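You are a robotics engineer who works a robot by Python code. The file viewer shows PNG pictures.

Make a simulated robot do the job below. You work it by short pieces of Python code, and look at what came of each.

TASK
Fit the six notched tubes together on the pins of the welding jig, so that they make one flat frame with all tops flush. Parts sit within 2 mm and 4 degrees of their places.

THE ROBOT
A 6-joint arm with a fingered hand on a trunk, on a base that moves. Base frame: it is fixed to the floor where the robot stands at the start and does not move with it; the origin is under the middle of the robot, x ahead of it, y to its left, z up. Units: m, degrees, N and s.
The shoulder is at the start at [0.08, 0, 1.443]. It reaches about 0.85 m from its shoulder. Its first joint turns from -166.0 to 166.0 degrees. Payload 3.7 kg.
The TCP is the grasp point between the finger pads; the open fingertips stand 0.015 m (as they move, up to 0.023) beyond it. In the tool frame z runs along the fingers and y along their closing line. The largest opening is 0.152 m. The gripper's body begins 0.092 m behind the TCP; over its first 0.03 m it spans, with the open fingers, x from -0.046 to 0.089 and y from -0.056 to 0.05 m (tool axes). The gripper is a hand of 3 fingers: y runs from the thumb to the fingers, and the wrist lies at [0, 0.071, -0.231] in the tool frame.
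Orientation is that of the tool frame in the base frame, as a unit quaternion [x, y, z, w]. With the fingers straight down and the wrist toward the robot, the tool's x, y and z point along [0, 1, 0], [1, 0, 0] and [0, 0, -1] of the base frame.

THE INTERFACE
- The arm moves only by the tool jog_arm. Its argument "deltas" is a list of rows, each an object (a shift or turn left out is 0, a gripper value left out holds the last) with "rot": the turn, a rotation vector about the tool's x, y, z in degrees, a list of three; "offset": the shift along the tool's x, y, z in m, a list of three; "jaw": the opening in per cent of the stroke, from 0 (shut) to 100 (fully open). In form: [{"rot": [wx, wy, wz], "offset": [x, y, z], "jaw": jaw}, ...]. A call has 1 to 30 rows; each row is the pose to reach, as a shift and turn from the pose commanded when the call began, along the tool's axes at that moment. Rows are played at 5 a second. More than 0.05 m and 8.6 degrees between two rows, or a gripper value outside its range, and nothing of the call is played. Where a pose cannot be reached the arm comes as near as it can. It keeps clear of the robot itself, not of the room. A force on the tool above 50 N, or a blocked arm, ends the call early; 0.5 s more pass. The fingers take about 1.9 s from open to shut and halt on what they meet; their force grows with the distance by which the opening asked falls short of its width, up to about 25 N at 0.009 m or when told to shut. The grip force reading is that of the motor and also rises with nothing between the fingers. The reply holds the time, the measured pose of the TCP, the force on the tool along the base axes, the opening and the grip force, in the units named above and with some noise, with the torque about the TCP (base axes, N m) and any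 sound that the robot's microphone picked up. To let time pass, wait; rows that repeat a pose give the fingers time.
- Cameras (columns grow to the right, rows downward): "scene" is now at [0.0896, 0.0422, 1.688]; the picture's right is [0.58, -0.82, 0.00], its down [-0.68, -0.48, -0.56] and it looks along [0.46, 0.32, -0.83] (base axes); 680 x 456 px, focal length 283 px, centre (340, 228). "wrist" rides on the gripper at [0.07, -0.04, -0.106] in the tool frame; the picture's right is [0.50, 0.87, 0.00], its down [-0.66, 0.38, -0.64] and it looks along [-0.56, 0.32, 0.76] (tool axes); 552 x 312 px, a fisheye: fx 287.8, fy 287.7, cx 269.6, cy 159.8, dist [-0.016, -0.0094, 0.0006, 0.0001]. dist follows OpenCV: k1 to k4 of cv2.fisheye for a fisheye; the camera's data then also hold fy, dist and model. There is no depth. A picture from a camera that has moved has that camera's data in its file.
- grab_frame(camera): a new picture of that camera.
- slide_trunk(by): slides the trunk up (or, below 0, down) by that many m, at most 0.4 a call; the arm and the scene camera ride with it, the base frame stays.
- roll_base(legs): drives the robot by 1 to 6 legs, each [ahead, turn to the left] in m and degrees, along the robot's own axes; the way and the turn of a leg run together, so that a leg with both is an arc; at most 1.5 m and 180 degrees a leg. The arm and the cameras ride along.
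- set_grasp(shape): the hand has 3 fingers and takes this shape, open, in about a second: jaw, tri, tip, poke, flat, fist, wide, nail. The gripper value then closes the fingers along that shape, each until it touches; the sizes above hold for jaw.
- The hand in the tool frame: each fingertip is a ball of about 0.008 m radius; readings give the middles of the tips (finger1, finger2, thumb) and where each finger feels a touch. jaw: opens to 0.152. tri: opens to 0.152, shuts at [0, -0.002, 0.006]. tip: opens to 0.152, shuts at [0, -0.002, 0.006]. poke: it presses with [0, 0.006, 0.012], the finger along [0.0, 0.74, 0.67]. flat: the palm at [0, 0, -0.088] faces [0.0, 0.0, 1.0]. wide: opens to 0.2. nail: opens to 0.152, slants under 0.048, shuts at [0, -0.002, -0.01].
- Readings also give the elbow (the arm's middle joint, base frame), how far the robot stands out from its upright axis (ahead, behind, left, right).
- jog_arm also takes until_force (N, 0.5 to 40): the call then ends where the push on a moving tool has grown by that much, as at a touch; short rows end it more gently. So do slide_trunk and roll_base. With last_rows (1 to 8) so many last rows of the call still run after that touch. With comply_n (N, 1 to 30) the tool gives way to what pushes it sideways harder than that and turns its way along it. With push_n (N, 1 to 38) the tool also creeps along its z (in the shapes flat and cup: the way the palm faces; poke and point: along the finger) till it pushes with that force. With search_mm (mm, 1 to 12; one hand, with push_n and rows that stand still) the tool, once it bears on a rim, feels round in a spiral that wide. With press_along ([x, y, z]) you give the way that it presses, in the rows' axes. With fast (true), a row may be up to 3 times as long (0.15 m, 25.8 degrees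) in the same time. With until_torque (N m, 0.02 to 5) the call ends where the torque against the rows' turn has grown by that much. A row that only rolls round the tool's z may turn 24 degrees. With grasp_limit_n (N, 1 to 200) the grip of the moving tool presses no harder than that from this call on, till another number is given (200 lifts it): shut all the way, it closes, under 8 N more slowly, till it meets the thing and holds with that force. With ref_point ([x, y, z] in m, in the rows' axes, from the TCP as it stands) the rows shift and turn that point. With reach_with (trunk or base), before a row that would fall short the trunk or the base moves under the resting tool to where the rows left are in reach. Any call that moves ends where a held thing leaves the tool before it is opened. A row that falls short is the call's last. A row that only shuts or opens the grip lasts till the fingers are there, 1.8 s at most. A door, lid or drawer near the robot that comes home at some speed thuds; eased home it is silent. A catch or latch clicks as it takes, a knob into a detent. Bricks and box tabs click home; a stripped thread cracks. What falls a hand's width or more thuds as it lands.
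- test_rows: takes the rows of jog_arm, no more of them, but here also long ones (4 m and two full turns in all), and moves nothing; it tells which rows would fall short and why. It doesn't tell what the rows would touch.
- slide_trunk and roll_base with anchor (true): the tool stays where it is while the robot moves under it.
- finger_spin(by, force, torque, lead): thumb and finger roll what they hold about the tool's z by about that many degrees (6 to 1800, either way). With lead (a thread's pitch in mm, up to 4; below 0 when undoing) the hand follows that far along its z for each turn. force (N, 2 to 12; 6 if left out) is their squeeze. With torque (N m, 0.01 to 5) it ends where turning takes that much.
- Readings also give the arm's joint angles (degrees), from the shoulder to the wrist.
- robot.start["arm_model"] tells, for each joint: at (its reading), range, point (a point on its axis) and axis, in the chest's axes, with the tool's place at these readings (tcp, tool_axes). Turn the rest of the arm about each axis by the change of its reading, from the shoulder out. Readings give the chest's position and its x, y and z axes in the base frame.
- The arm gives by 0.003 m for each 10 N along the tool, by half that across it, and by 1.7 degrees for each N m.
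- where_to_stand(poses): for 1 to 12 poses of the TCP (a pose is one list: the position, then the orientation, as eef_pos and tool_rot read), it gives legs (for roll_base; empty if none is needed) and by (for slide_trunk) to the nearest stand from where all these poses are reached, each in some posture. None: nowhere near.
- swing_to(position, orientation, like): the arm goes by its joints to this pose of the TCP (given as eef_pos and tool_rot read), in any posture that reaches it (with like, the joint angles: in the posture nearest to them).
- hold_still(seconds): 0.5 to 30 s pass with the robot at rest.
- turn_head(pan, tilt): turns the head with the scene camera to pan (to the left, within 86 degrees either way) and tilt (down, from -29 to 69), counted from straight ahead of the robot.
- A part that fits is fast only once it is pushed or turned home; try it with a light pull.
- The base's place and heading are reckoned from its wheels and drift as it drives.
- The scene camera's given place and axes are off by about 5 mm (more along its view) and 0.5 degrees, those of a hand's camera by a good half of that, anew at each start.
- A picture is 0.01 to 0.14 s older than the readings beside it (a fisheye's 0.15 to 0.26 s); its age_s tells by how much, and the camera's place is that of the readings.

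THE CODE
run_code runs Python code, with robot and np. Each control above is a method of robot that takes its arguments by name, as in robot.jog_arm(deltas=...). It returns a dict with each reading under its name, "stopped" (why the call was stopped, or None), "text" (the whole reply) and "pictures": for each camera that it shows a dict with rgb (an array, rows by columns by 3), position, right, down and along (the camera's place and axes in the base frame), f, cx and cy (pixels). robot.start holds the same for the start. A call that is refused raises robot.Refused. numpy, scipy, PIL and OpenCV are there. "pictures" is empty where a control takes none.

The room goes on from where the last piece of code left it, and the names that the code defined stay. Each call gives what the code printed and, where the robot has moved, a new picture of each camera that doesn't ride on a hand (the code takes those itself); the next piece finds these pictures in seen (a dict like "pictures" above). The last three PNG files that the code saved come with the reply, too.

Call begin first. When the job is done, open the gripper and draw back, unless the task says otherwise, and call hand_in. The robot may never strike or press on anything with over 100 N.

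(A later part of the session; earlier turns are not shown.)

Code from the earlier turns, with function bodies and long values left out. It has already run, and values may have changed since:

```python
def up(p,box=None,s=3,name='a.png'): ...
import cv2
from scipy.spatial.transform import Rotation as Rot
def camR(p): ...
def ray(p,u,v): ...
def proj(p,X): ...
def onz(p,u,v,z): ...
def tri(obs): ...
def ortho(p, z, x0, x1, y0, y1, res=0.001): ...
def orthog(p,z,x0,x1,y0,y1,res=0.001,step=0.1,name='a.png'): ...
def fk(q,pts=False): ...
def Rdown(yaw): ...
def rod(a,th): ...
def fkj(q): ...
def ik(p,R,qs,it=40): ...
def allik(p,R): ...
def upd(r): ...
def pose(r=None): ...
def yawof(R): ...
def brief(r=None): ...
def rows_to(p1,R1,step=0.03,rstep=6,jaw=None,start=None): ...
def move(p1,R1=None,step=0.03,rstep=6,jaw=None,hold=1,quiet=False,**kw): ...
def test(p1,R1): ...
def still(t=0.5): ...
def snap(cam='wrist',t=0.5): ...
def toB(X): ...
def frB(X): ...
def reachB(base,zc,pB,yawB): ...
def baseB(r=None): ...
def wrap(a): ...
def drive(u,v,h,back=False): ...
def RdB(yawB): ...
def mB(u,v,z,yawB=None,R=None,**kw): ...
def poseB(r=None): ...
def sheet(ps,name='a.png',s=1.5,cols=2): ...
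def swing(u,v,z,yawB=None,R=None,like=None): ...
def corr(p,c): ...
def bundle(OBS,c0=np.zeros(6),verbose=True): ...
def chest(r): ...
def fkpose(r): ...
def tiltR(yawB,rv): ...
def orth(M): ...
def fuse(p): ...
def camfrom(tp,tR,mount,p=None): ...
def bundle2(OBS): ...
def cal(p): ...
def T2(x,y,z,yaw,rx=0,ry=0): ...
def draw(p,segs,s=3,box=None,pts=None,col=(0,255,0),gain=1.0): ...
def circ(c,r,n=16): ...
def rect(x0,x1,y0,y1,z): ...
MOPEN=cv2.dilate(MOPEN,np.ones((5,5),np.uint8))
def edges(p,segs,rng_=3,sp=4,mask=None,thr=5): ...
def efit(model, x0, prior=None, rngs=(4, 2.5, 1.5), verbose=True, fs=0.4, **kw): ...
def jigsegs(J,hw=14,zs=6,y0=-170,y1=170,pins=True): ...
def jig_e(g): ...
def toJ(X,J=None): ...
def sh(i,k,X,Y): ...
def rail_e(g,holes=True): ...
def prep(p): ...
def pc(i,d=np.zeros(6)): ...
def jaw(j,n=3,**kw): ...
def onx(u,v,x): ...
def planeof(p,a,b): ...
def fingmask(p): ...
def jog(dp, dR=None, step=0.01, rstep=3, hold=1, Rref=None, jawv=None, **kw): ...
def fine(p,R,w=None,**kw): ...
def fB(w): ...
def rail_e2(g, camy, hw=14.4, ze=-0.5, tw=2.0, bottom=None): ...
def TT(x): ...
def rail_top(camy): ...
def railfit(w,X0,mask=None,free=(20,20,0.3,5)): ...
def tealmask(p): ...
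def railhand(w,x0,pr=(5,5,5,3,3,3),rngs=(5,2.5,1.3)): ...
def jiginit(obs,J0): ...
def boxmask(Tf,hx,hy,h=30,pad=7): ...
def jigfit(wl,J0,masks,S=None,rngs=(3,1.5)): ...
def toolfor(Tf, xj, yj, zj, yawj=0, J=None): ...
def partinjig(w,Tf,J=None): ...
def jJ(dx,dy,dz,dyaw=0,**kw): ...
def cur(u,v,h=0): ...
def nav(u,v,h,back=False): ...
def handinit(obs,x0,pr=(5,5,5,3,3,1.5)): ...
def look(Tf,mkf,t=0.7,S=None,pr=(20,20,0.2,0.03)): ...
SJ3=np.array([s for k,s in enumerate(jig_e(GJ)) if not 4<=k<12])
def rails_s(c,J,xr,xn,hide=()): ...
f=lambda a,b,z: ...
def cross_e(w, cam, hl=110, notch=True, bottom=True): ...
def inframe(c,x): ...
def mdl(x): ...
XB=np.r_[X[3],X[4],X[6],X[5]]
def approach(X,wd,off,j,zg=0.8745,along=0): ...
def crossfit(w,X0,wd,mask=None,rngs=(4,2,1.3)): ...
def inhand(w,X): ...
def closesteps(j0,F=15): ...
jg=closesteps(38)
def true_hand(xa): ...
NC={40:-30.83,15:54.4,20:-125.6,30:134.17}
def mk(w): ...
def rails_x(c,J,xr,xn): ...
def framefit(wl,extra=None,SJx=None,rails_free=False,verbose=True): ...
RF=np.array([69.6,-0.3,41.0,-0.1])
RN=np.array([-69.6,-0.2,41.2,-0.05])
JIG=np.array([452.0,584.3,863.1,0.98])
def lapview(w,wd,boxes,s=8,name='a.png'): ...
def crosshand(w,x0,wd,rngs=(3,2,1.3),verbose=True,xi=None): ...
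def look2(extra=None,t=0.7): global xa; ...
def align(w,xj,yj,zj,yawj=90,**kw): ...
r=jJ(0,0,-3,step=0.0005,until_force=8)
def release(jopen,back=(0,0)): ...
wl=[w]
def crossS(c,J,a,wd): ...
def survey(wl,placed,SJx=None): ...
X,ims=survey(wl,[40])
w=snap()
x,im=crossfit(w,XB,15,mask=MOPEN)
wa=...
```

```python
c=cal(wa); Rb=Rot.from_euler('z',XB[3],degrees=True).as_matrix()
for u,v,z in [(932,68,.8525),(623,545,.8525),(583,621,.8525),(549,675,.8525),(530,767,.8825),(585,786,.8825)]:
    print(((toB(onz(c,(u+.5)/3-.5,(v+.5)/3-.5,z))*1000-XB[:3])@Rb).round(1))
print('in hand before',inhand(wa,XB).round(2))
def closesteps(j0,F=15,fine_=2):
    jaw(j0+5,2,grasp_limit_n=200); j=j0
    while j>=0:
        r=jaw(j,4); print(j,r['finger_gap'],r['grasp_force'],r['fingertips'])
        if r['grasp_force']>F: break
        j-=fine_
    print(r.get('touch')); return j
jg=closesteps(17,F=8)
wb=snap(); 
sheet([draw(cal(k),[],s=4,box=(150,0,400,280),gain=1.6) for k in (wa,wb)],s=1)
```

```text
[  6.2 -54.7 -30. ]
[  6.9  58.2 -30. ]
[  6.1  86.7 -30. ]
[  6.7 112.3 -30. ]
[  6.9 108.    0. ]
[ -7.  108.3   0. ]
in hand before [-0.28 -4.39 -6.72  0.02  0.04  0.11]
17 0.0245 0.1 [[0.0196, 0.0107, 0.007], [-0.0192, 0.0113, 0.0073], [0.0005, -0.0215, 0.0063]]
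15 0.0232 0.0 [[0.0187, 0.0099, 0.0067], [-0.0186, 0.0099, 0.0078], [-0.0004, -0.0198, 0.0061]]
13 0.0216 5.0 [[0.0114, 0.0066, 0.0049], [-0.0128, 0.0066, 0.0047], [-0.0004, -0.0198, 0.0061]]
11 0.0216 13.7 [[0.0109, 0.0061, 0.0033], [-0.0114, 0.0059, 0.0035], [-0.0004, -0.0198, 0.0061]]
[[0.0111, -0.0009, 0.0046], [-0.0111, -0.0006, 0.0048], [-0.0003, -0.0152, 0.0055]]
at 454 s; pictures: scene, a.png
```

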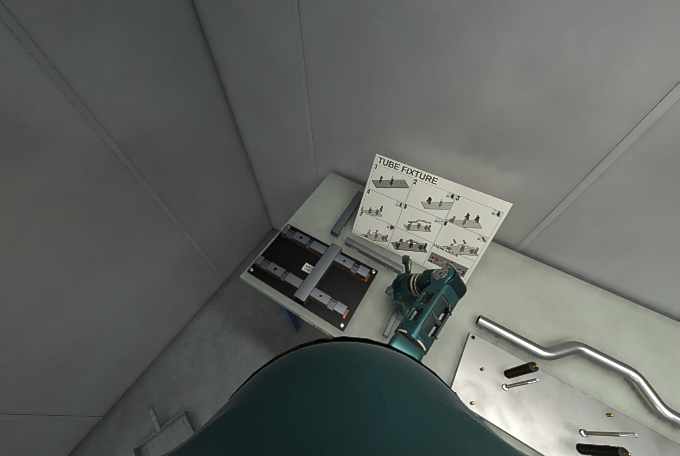

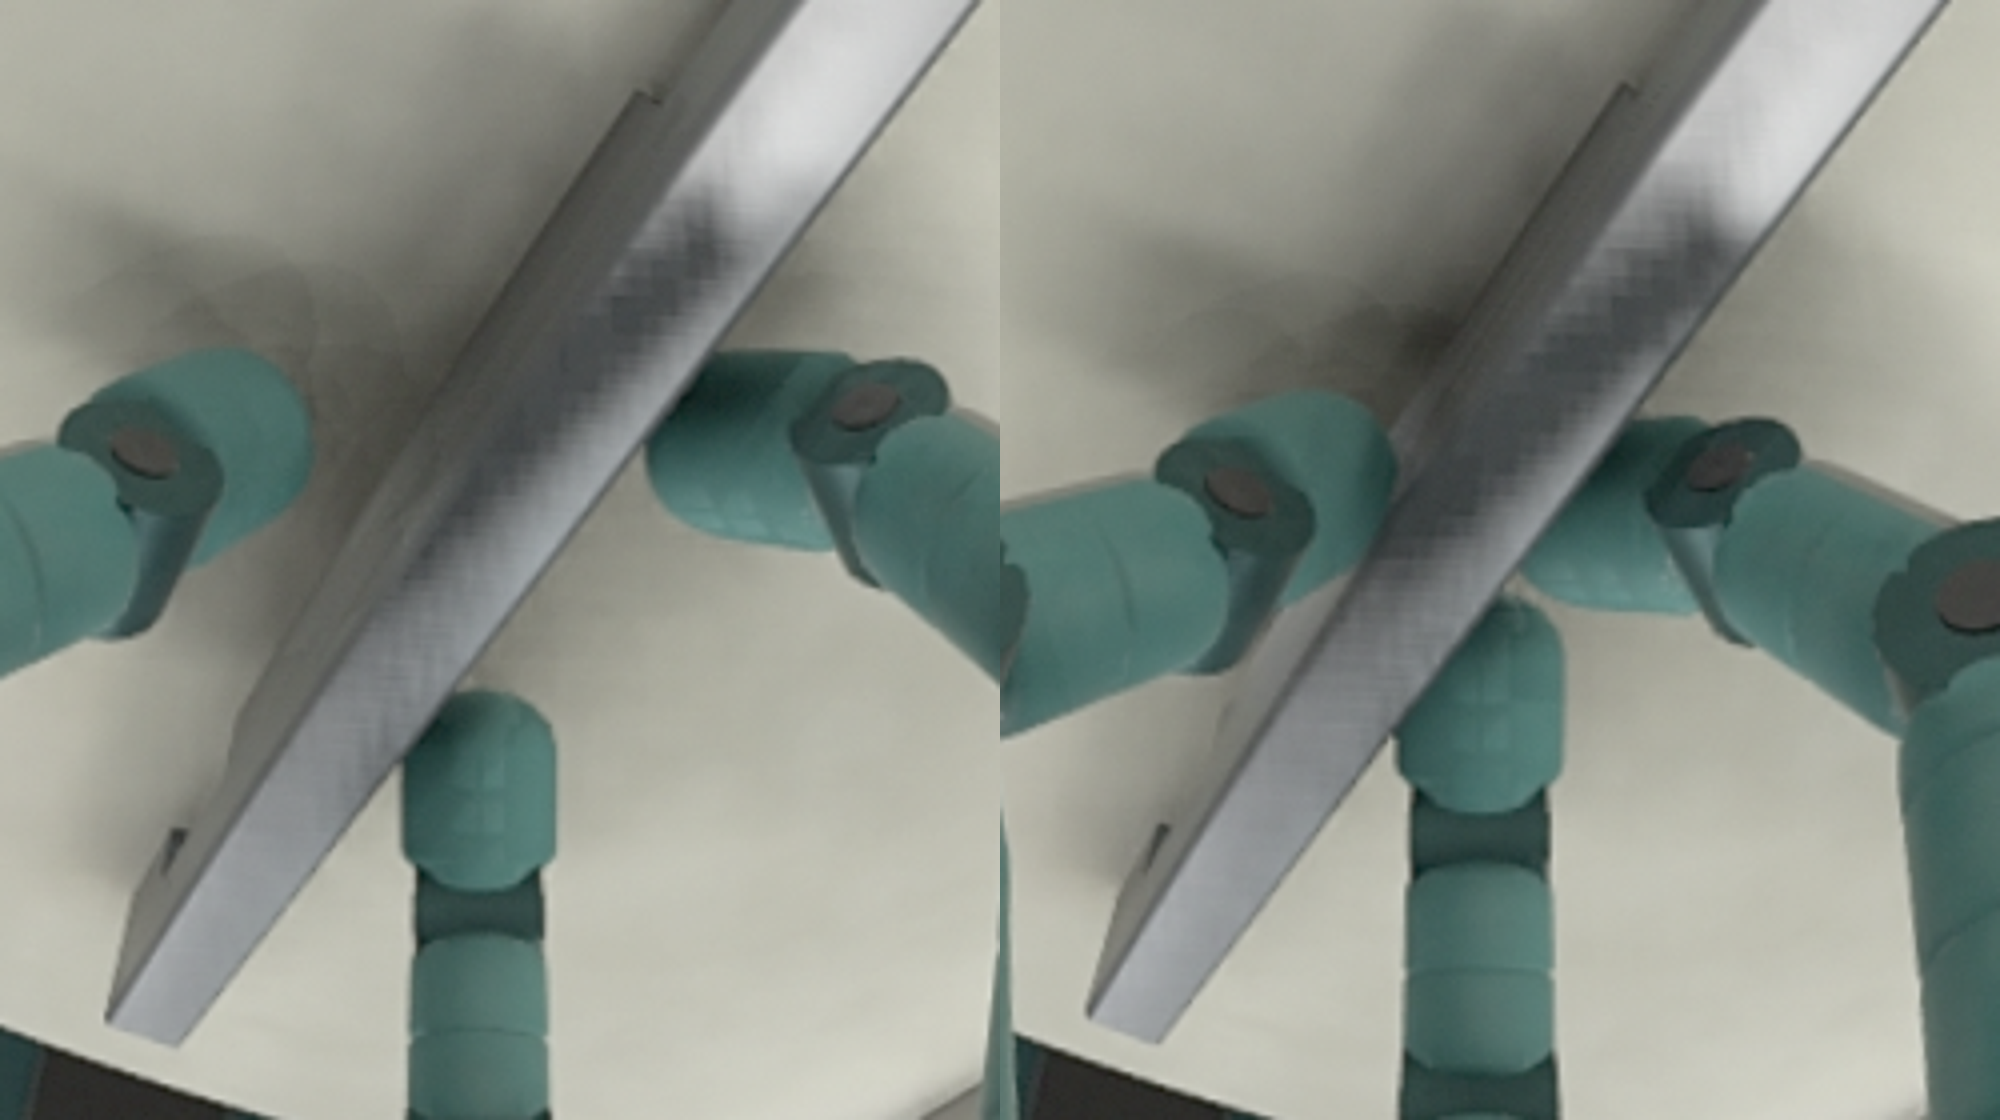

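```python
WD=15; xapp=inhand(wa,XB)+[1.9,0,0,0,0,0]; DX=-1.6
x0_,im0=crosshand(wa,xapp,15)
x1_,im1=crosshand(wb,xapp,15,xi=xapp+[0,-3.6,0,0,0,1],rngs=(4,2.5,1.3))
r=jog([0,0,0.03],step=0.004); w=snap(t=1); print(w['r']['mean force'],w['r']['wrist_torque'],w['r']['fingertips'],w['r']['grasp_force'])
xa,im=crosshand(w,xapp,15,xi=x1_); sheet([i.crop((400,0,1300,900)) for i in (im0,im)],s=1)
```

```text
n 178 mad 0.16 x [-4.4  -0.09  0.37 13.69 -0.18] sd [0.03 0.04 0.07 0.08 0.12]
n 152 mad 0.09 x [-6.86 -0.48  0.66 14.72  0.43] sd [0.03 0.03 0.06 0.07 0.13]
[-0.09, 0.1, -2.33] [0.0, 0.0, 0.0] [[0.0109, 0.0061, 0.0033], [-0.0114, 0.0059, 0.0035], [-0.0004, -0.0198, 0.0061]] 13.6
n 161 mad 0.09 x [-6.83 -0.47  0.96 14.63  0.6 ] sd [0.03 0.03 0.07 0.06 0.12]
at 458 s; pictures: scene, a.png
```

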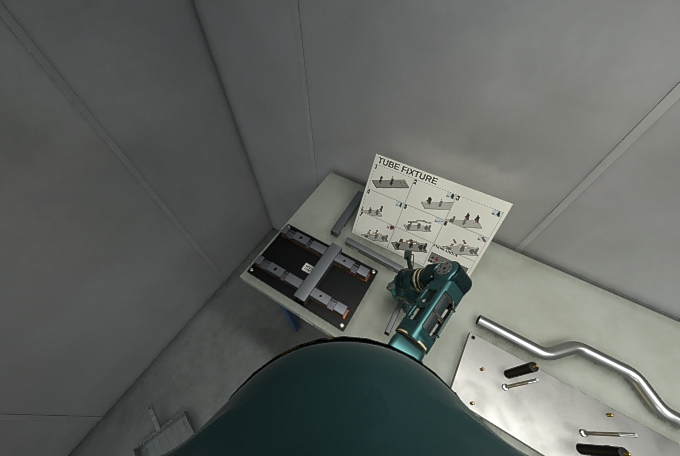

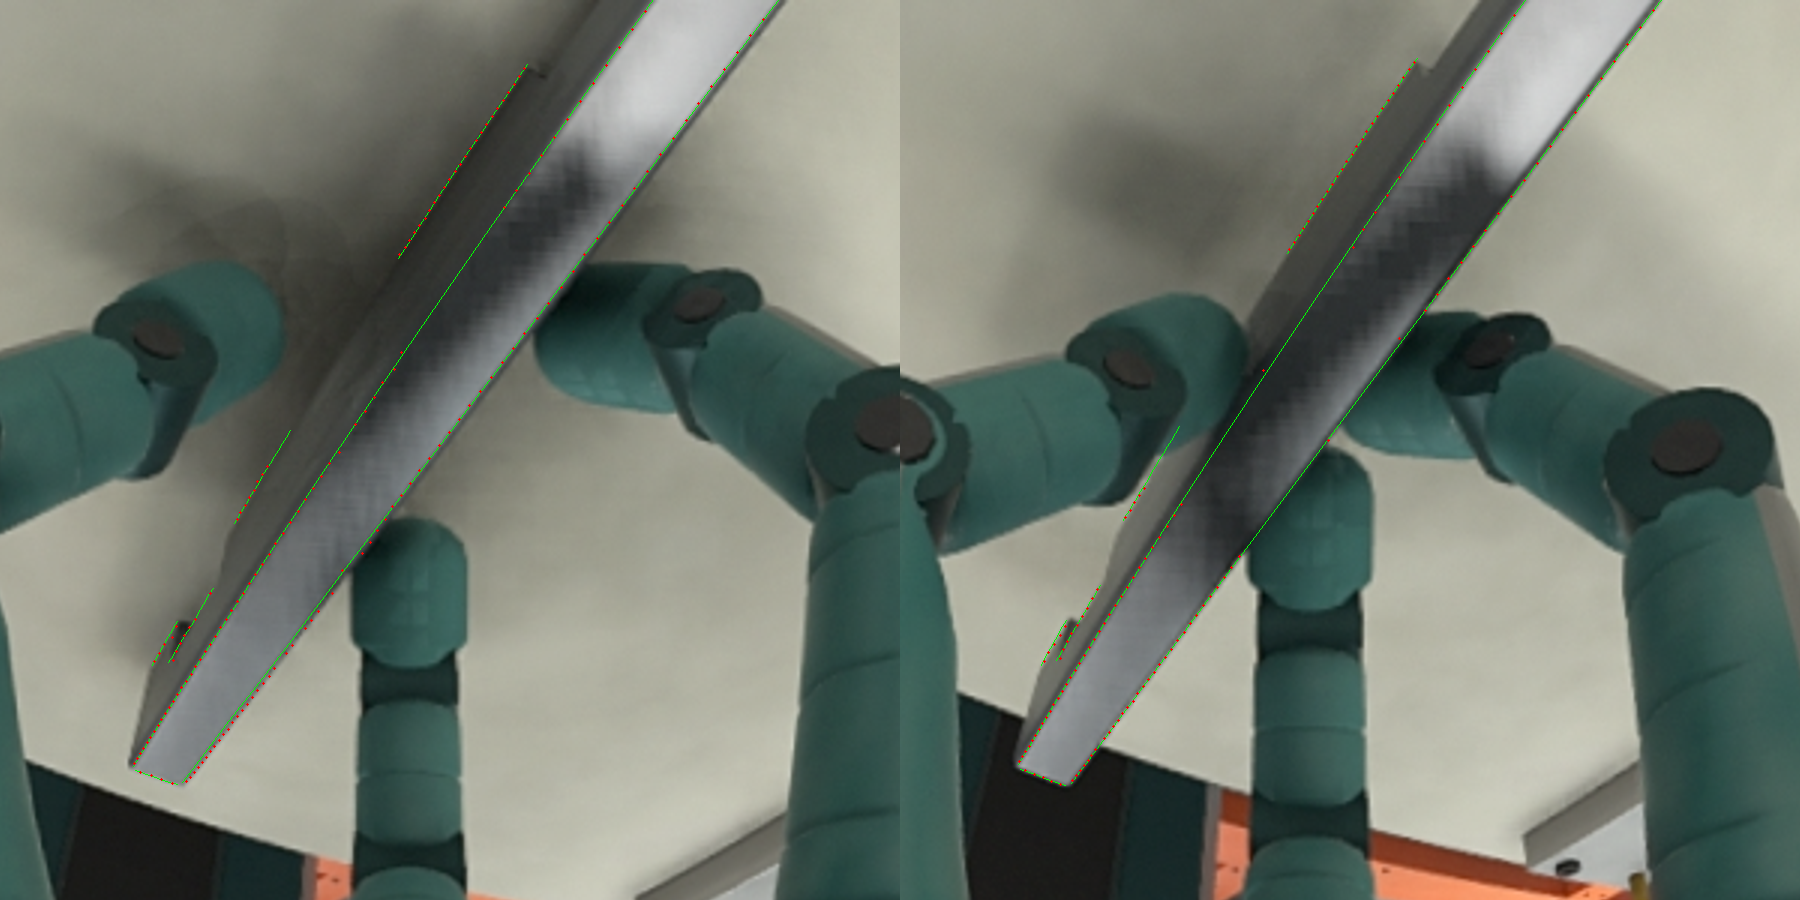

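```python
DP=-0.5
def true_hand(xa): return xa+np.array([DX,0,0,0,DP,0])
PLACED=[40]
def extra(c):
    m=np.zeros((312,552),np.uint8); T=T2(*JIG)
    for wd in PLACED:
        xs=np.linspace(-110,110,14)
        for a,b in zip(xs[:-1],xs[1:]):
            P=T(np.array([(x,NC[wd]+y,z) for x in(a,b) for y in(-wd/2-1,wd/2+1) for z in(10,41)])); uv=proj(c,P)
            if np.abs(uv).max()<2000: cv2.fillConvexPoly(m,cv2.convexHull(uv.round().astype(np.int32)),1)
    return cv2.dilate(m,np.ones((5,5),np.uint8))
b=poseB(); mB(b[0]-0.01,b[1]+0.02,0.965,-95,step=0.01,rstep=2)
p_,R_=toolfor(TT(true_hand(xa)),0,NC[15]-0.2,100,yawj=90)
move(p_,R_,step=0.012,rstep=2); w,a=look2(extra)
p_,R_=toolfor(TT(true_hand(xa)),0,NC[15]-0.2,76,yawj=90,J=w['Jw']); fine(p_,R_,w,step=0.004); w,a=look2(extra)
print(w['Jw'])
```

```text
p [0.4159 0.4014 0.9646] yaw -82.2 z [-0.006 -0.    -1.   ] F [-0.2, -0.3, -1.5] T [-0.01, 0.02, -0.01] gap 0.0214 gf 12.2 q [37.1, 12.0, 0.0, 95.7, 41.4, -103.6, 101.9] stop None
p [0.2977 0.7157 0.9541] yaw -75.5 z [ 0.009  0.009 -1.   ] F [-0.4, 0.7, -2.1] T [-0.05, -0.04, -0.02] gap 0.0215 gf 12.6 q [-10.7, 25.4, 0.0, 72.6, 30.5, -71.1, 128.1] stop None
  part [-2.17 55.14 98.2  90.18 -0.44  0.13] by arm [-2.26 55.13 98.92 90.26] hand [-6.83 -0.43  0.65  0.53] Fj [-0.2  0.3 -2.2] Tj [-0.01 -0.04  0.02]
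  part [ 1.37 53.2  76.64 90.07 -0.16 -0.19] by arm [ 0.7  53.6  77.24 90.3 ] hand [-6.86 -0.43  0.63  0.54] Fj [ 0.1 -0.2 -2.2] Tj [-0.04 -0.02  0.04]
[451.54454682 584.68984865 863.70309804   1.21079152]
at 469 s; pictures: scene, a.png
```

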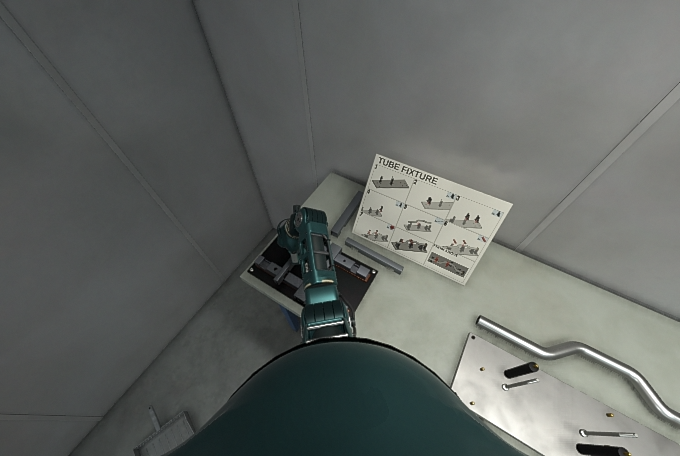

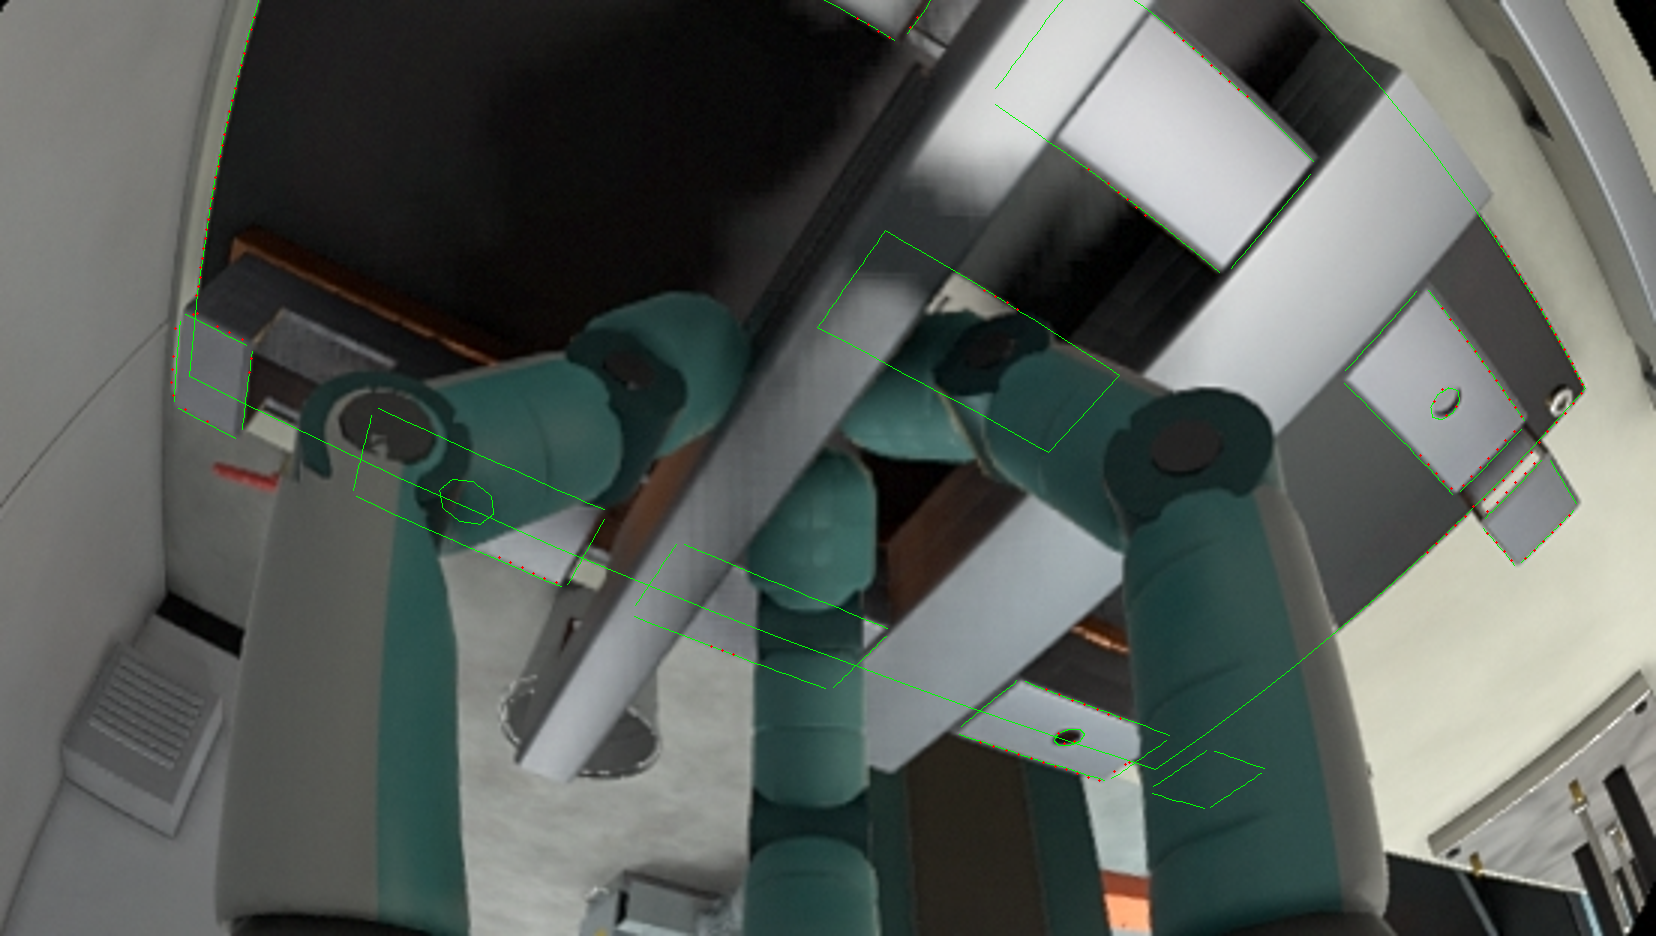

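```python
def insert(wd,yawj=90,dy=-0.3):
    global w,a
    yt=NC[wd]+dy
    r=align(w,0,yt,72,yawj); w,a=look2(extra)
    r=jJ(-a[0]*.6,(yt-a[1])*.6,59.5-a[2],step=0.0015,until_force=4); w,a=look2(extra)
    if r['stopped']: print(r['stopped']); return
    for k in range(2):
        if abs(a[0])>0.7 or abs(a[1]-yt)>0.5 or abs(wrap(a[3]-yawj))>0.35:
            jJ(-a[0]*.7,(yt-a[1])*.7,0,wrap(yawj-a[3])*.7,step=0.001); w,a=look2(extra)
    r=jJ(0,0,-9.5,step=0.001,until_force=4); print(r['stopped']); w,a=look2(extra)
insert(15)
```

```text
part [-0.32 53.65 71.49 89.78  0.13  0.01] by arm [-0.39 53.36 72.12 89.98] hand [-6.84 -0.42  0.65  0.46] Fj [ 0.1 -0.  -2.4] Tj [-0.02  0.    0.03]
  part [ 0.12 54.52 60.28 89.79  0.08  0.39] by arm [-0.25 55.05 60.61 90.  ] hand [-6.91 -0.45  0.6   0.88] Fj [-0.1 -0.2 -2.2] Tj [ 0.03 -0.02  0.  ]
None
  part [-0.42 55.05 50.97 89.84 -0.05  0.49] by arm [-0.66 55.34 52.05 89.81] hand [-6.95 -0.57  0.4   0.97] Fj [ 0.3  0.1 -2.2] Tj [-0.05  0.02  0.02]
at 478 s; pictures: scene, a.png
```

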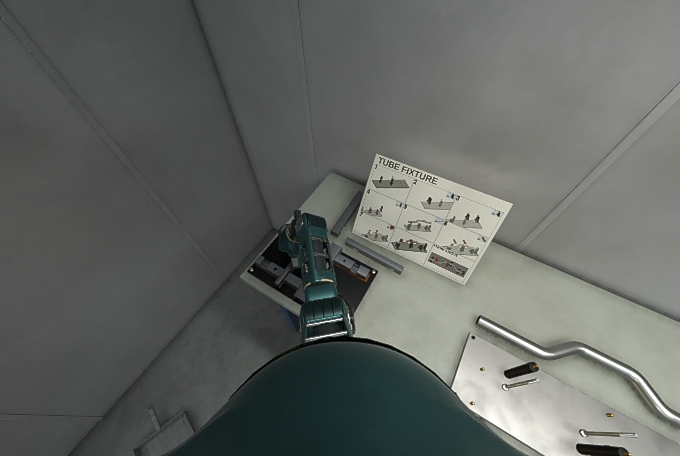

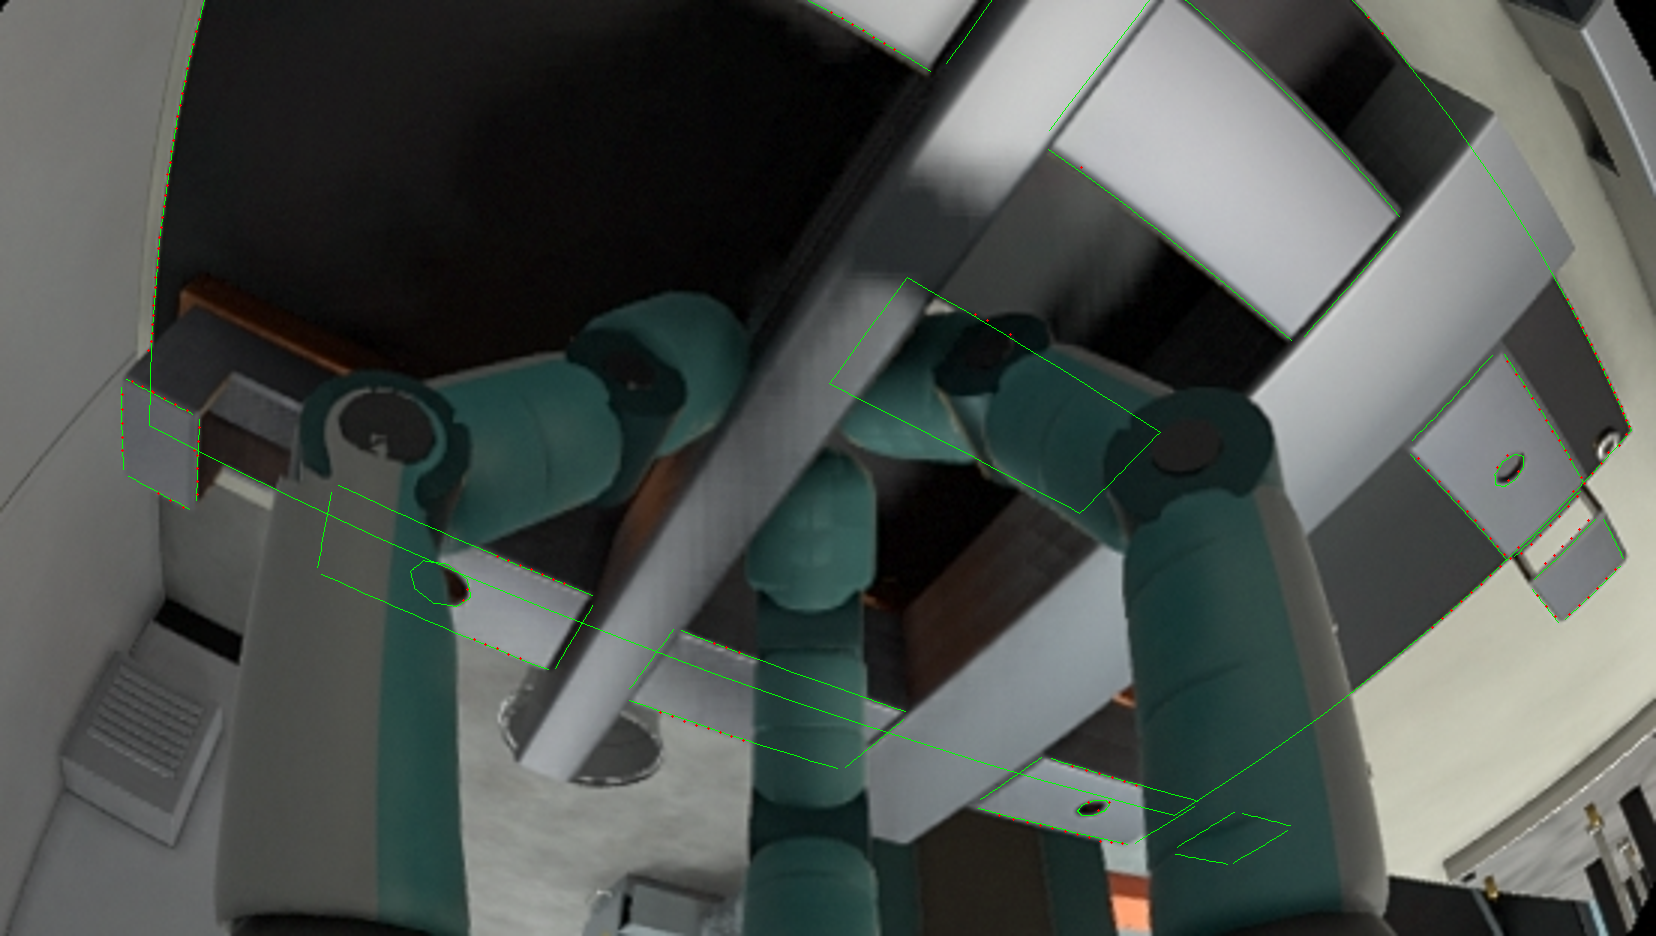

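```python
def release(jopen,back=(0,0)):
    r=jaw(jg,3,grasp_limit_n=4); r=jaw(jopen,3); brief(r); print(r.get('touch'))
    r=jJ(back[0],back[1],3,step=0.003)
    r=jJ(0,0,50,step=0.008); brief(r)
    jaw(100,3,grasp_limit_n=200)
r=jJ(0,-0.3,-14,step=0.0008,until_force=6); print(r['stopped']); w,a=look2(extra)
if a[2]<43:
    release(27,(0,1.5))
    mB(0.50,0.64,0.975,-88); w=snap(); up(w,s=3)
```

```text
stopped in row 19: the force on the tool changed by as much as was asked; the commanded pose now lies on the row's line, as far along as the tool got
  part [-0.43 54.86 40.66 89.93  0.03  0.66] by arm [-0.03 54.53 41.34 89.95] hand [-7.11 -0.44  0.53  1.21] Fj [ 0.2 -0.3  0.6] Tj [ 0.    0.02 -0.01]
p [0.2999 0.7168 0.8952] yaw -75.9 z [-0.001  0.008 -1.   ] F [-0.4, 0.6, 0.6] T [-0.01, -0.01, 0.0] gap 0.0417 gf 0.1 q [-10.2, 27.4, 0.0, 56.2, 34.7, -59.4, 119.6] stop None
None
p [0.298  0.7191 0.9495] yaw -75.9 z [-0.001  0.008 -1.   ] F [-0.4, 0.6, -0.6] T [-0.04, 0.02, -0.01] gap 0.0417 gf 0.0 q [-10.5, 25.9, 0.0, 70.5, 31.3, -70.1, 127.5] stop None
p [0.3451 0.7331 0.9763] yaw -75.3 z [-0.001  0.008 -1.   ] F [0.6, 0.3, 0.3] T [0.0, -0.05, -0.02] gap 0.1516 gf 0.0 q [-6.8, 34.6, 0.0, 60.8, 33.1, -71.5, 123.2] stop None
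at 492 s; pictures: scene, a.png
```

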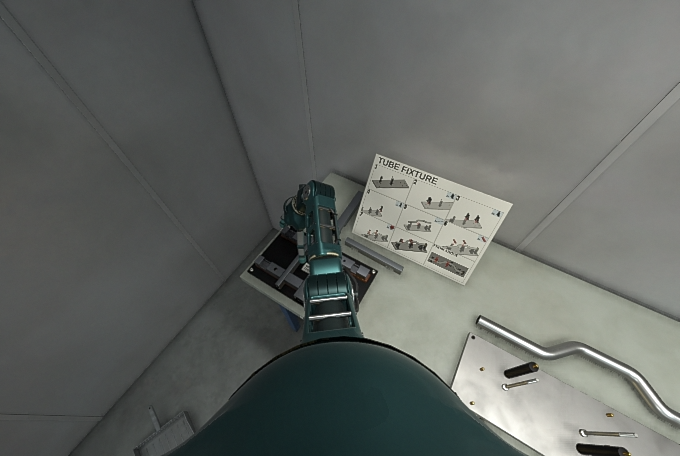

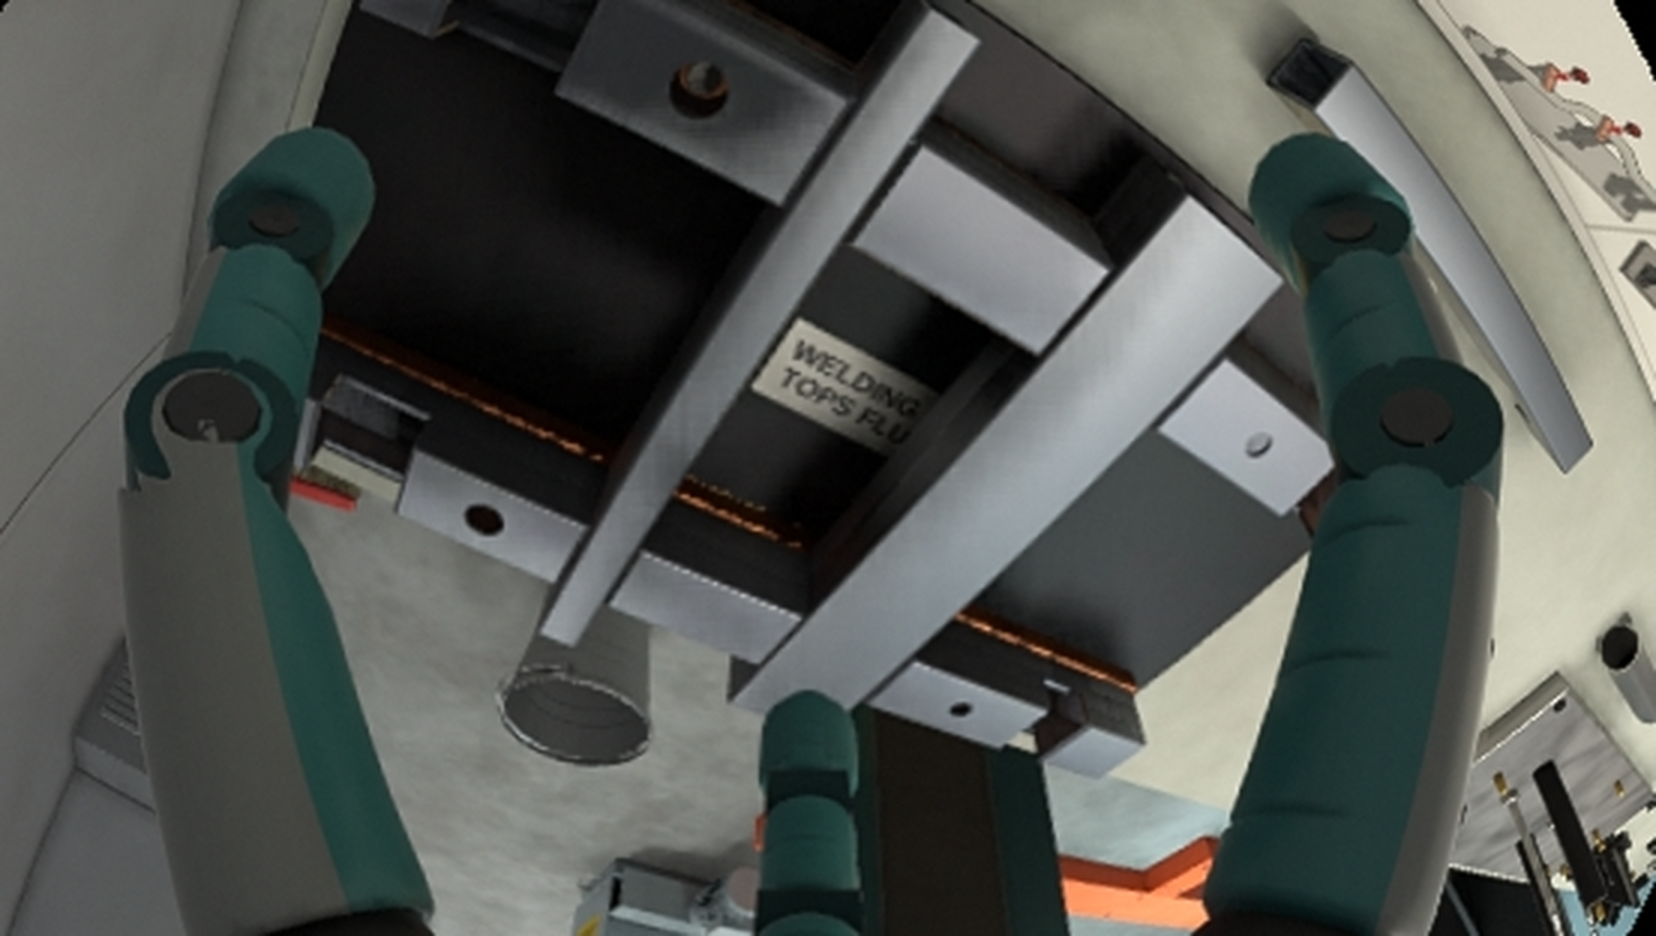

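```python
PLACED=[40,15]; wC0=w
mB(0.55,0.50,0.98,-100); wC1=snap()
mB(0.42,0.45,1.07,-110)
swing(0.42,0.45,1.07,180,like=[-10,10,0,120,-25,-100,-150])
L=[wC1]
for u,v,z,y in [(0.55,0.33,0.97,160),(0.575,0.42,0.95,170),(0.57,0.54,0.96,180)]:
    t=test(frB([u,v,z]),RdB(y))
    if t.startswith('every row'):
        mB(u,v,z,y,step=0.02); L.append(snap())
    else: print(t)
XC=np.array([614,432,882.5,-3.2])
sheet([draw(cal(w),T2(*XC)(np.array(cross_e(20,inframe(cal(w),XC)))),s=1.5) for w in L],s=1)
```

```text
p [0.4264 0.6096 0.9796] yaw -86.9 z [-0.002 -0.002 -1.   ] F [0.2, 0.6, -0.6] T [0.05, -0.02, -0.05] gap 0.1516 gf 0.1 q [9.8, 26.9, 0.0, 75.7, 33.4, -80.6, 123.2] stop None
p [0.307  0.5336 1.0704] yaw -97.5 z [ 0.004 -0.    -1.   ] F [1.0, -0.4, 0.5] T [0.02, 0.04, -0.03] gap 0.1517 gf 0.1 q [6.9, 8.4, 0.0, 125.9, 27.2, -101.8, 149.1] stop None
p [0.3112 0.531  1.0701] yaw -167.2 z [ 0.006  0.001 -1.   ] F [0.5, 0.5, 0.3] T [0.01, 0.02, -0.03] gap 0.1517 gf 0.1 q [-8.1, 7.9, 0.0, 126.2, -25.2, -100.3, -151.8] stop None
p [0.4619 0.4441 0.968 ] yaw 172.8 z [-0.01   0.002 -1.   ] F [-0.5, 0.1, 0.8] T [-0.03, 0.0, 0.0] gap 0.1517 gf 0.0 q [17.4, 13.1, 0.0, 95.0, -22.0, -75.2, -145.8] stop None
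p [0.4665 0.5381 0.9531] yaw -177.2 z [ 0.    -0.006 -1.   ] F [0.5, -0.1, 0.3] T [-0.01, 0.02, -0.03] gap 0.1517 gf 0.0 q [7.5, 21.0, 0.0, 79.4, -23.6, -67.8, -142.9] stop None
p [0.4366 0.6505 0.9603] yaw -167.1 z [-0.001  0.008 -1.   ] F [-0.6, 0.6, 1.2] T [-0.02, 0.01, -0.02] gap 0.1517 gf 0.0 q [-4.4, 30.3, 0.0, 65.2, -25.1, -63.6, -138.4] stop None
at 510 s; pictures: scene, a.png
```

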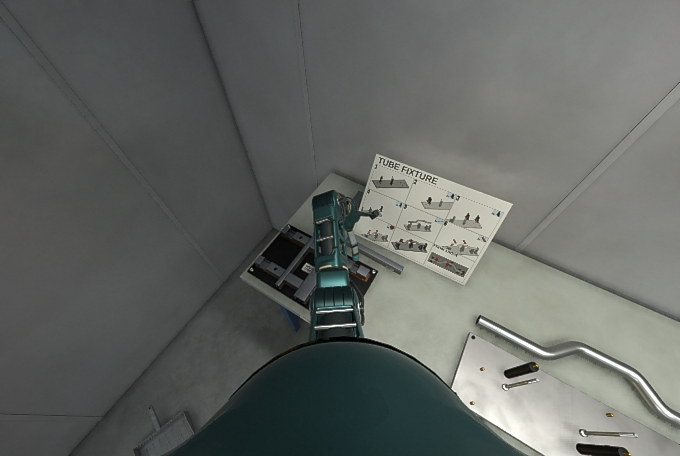

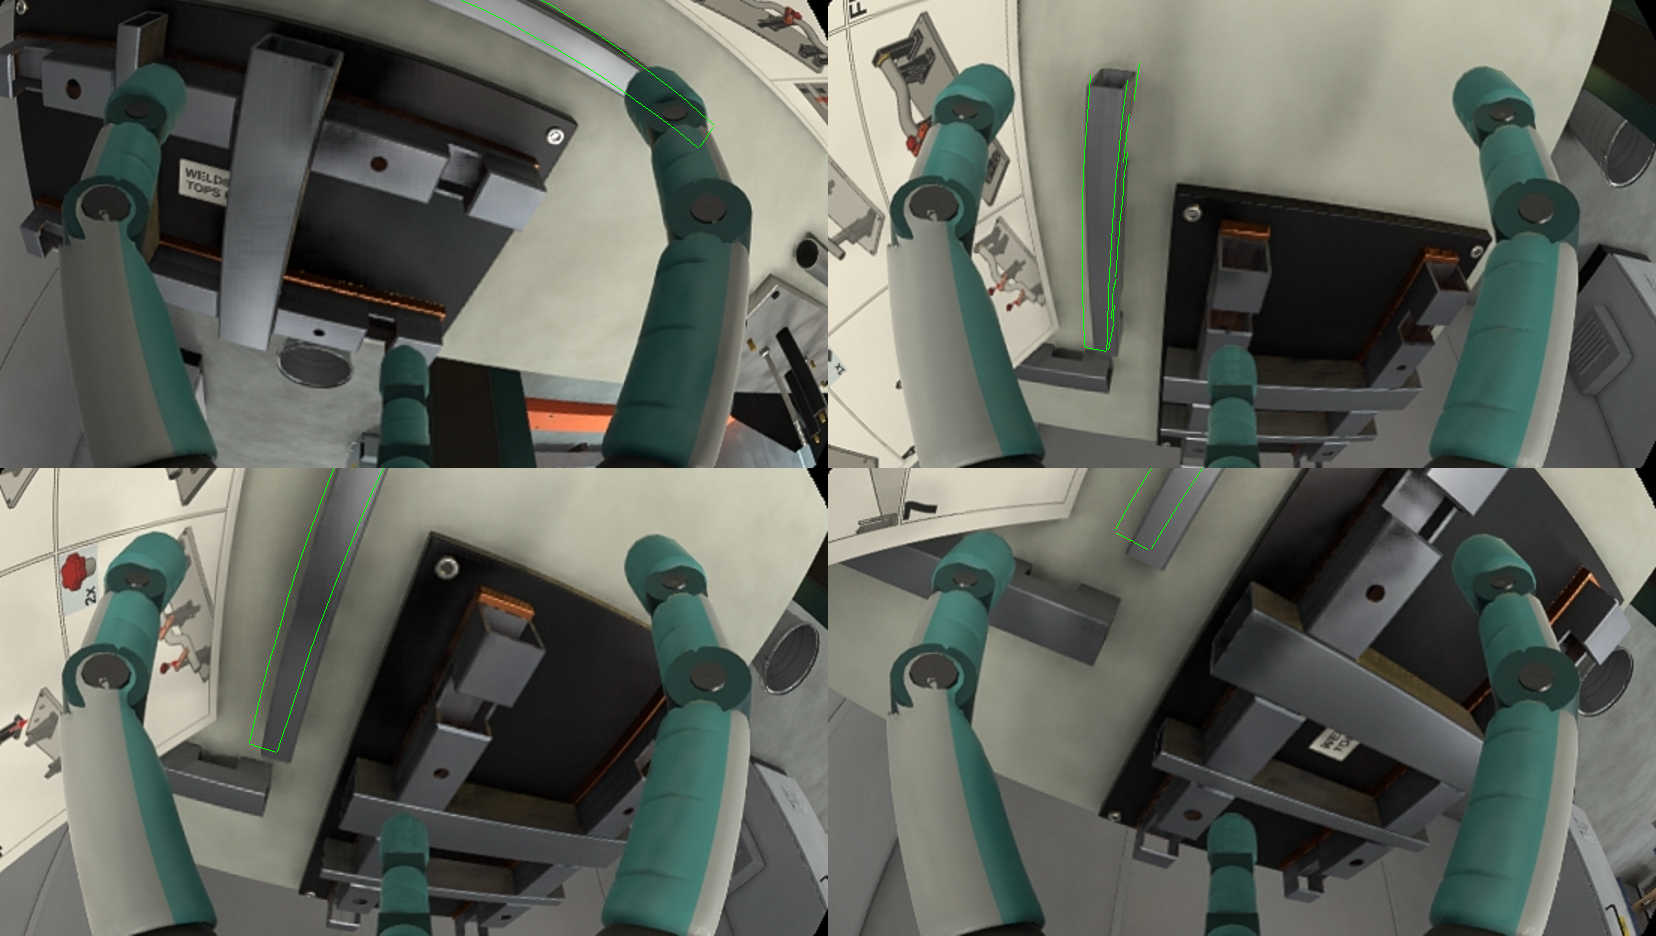

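```python
i0,i1,i2,i3=[w['id'] for w in L]
f=lambda i,k,a,b,z:(toB(onz(*sh(i,k,a,b),z))*1000).round(1)
e1=(f(i1,1,1090,85,.8825)+f(i1,1,1128,88,.8825))/2; e2=(f(i3,3,1127,553,.8825)+f(i3,3,1162,570,.8825))/2; print(e1,e2,np.linalg.norm(e1-e2))
d=e2-e1; XC=np.r_[(e1+e2)[:2]/2,882.5,np.degrees(np.arctan2(-d[0],d[1]))]
def multifit(ids,X0,wd,masks=None,rngs=(3,1.8,1.2)):
    CA={i:inframe(pc(i),X0) for i in ids}
    def mdl(x):
        return [(pc(i,x[6+6*k:12+6*k]),T2(*x[:4])(np.array(cross_e(wd,CA[i]))*[x[4]/wd,x[5]/110,1]),MOPEN if masks is None else masks[k]) for k,i in enumerate(ids)]
    X,E=efit(mdl,np.r_[X0,wd,109.8,np.zeros(6*len(ids))],np.r_[[10]*6,([.12]*3+[.02]*3)*len(ids)],rngs=rngs)
    return X[:4],[draw(c,S,s=1.5) for c,S,m in mdl(X)]
XC,ims=multifit([wC0['id'],i0,i1,i2,i3],XC,20)
print('sign foot',f(i3,3,1068,518,.8525),f(i2,2,215,722,.8525),f(i1,1,1057,333,.8525),f(i2,2,240,480,.8525),f(i1,1,1015,10,.8525))
X,e=tri([sh(i3,3,1068,518),sh(i2,2,215,722),sh(i1,1,1057,333)]); print(toB(X)*1000,e)
print('D near end top',f(i3,3,1106,627,.8825),f(i3,3,1093,666,.8825),'along',f(i3,3,850,566,.8825),f(i3,3,1005,585,.8825))
# sign's left edge as a line: planes through it from two views
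def pl(i,k,a,b): 
    c,u,v=sh(i,k,*a); _,u2,v2=sh(i,k,*b); n=np.cross(ray(c,u,v),ray(c,u2,v2)); return n/np.linalg.norm(n)
d=np.cross(pl(i3,3,(1068,518),(830,560)),pl(i1,1,(1057,333),(1015,372))); print(toB(d/np.linalg.norm(d)))
sheet(ims[1:],s=1)
```

```text
[607.7  327.25 882.5 ] [610.95 548.1  882.5 ] 220.8739119950566
n 386 mad 0.15 x [610.32 432.57 872.97  -0.59  21.76 120.01  -2.06  -0.     0.01  -0.    -0.    -0.    -0.06  -0.01] sd [0.16 1.14 1.66 0.05 0.17 1.87 0.48 0.15 0.15 0.02 0.03 0.02 0.18 0.15]
sign foot [658.7 556.8 852.5] [660.3 562.6 852.5] [664.6 570.8 852.5] [666.6 399.2 852.5] [671.5 297.2 852.5]
[657.024391   550.8461957  865.29165347] [array([-1.2, -1.3]), array([-0.4,  1.1]), array([ 1.1, -0.5])]
D near end top [614.  589.1 882.5] [612.1 615.2 882.5] along [786.6 622.6 882.5] [671.9 590.8 882.5]
[ 0.47287461 -0.01815183  0.88094274]
at 510 s; pictures: a.png
```

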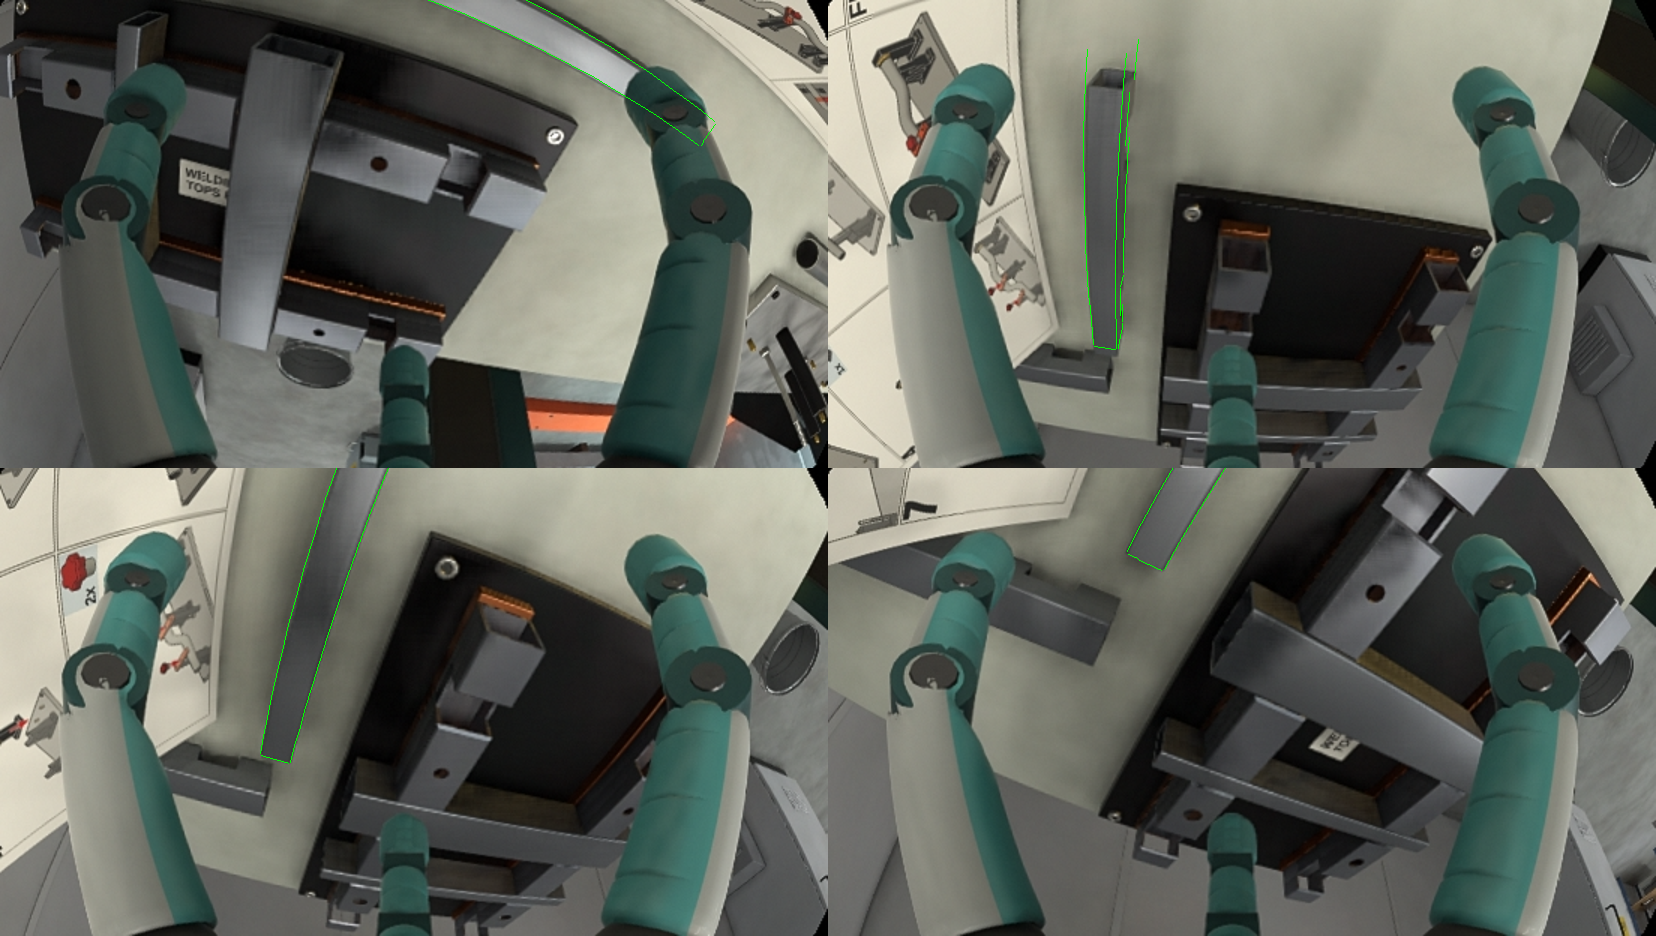

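```python
def multifit(ids,X0,wd,masks=None,rngs=(3,1.8,1.2)):
    CA={i:inframe(pc(i),X0) for i in ids}
    def mdl(x):
        return [(pc(i,x[4+6*k:10+6*k]),T2(x[0],x[1],X0[2],x[2])(np.array(cross_e(wd,CA[i],hl=109.8))*[x[3]/wd,1,1]),MOPEN if masks is None else masks[k]) for k,i in enumerate(ids)]
    X,E=efit(mdl,np.r_[X0[[0,1,3]],wd,np.zeros(6*len(ids))],np.r_[[10]*4,([.12]*3+[.02]*3)*len(ids)],rngs=rngs)
    return np.r_[X[:2],X0[2],X[2]],[draw(c,S,s=1.5) for c,S,m in mdl(X)]
d=e2-e1; XC=np.r_[(e1+e2)[:2]/2,882.5,np.degrees(np.arctan2(-d[0],d[1]))]
XC,ims=multifit([wC0['id'],i1,i2,i3],XC,20); print(XC)
mB(0.575,0.44,0.95,179,jaw=34,step=0.015)
xa_,wa=approach(XC,20,-6.2,34)
```

```text
n 324 mad 0.17 x [610.1  438.82  -0.6   21.32  -0.     0.     0.03  -0.    -0.    -0.    -2.56  -0.01   5.68  -0.  ] sd [0.15 0.23 0.06 0.1  0.13 0.15 0.15 0.02 0.02 0.03 0.34 0.15 1.23 0.03]
[610.09983217 438.8234659  882.5         -0.60180726]
p [0.4635 0.5586 0.948 ] yaw -168.1 z [ 0.002 -0.004 -1.   ] F [0.4, 0.0, 0.2] T [0.0, 0.01, -0.03] gap 0.0539 gf 0.1 q [6.4, 21.4, 0.0, 77.6, -19.0, -63.6, -150.2] stop None
n 142 mad 0.16 x [610.68 438.93  -0.69  20.13] sd [0.04 0.3  0.04 0.08]
[605.86 440.15 903.57 179.66  -0.22   0.23] [603.90017417 438.88858651 882.5       ] 0.051
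p [0.4905 0.5613 0.8732] yaw -167.7 z [ 0.007  0.002 -1.   ] F [0.0, 1.1, -0.2] T [0.02, 0.0, -0.01] gap 0.051 gf 0.1 q [8.4, 28.8, 0.0, 48.8, -23.2, -42.3, -143.4] stop None
[602.43 438.36 874.36 179.58   0.37   0.06]
n 131 mad 0.13 x [610.16 437.74  -0.73  20.02] sd [0.03 0.33 0.03 0.06]
at 518 s; pictures: scene, a.png
```

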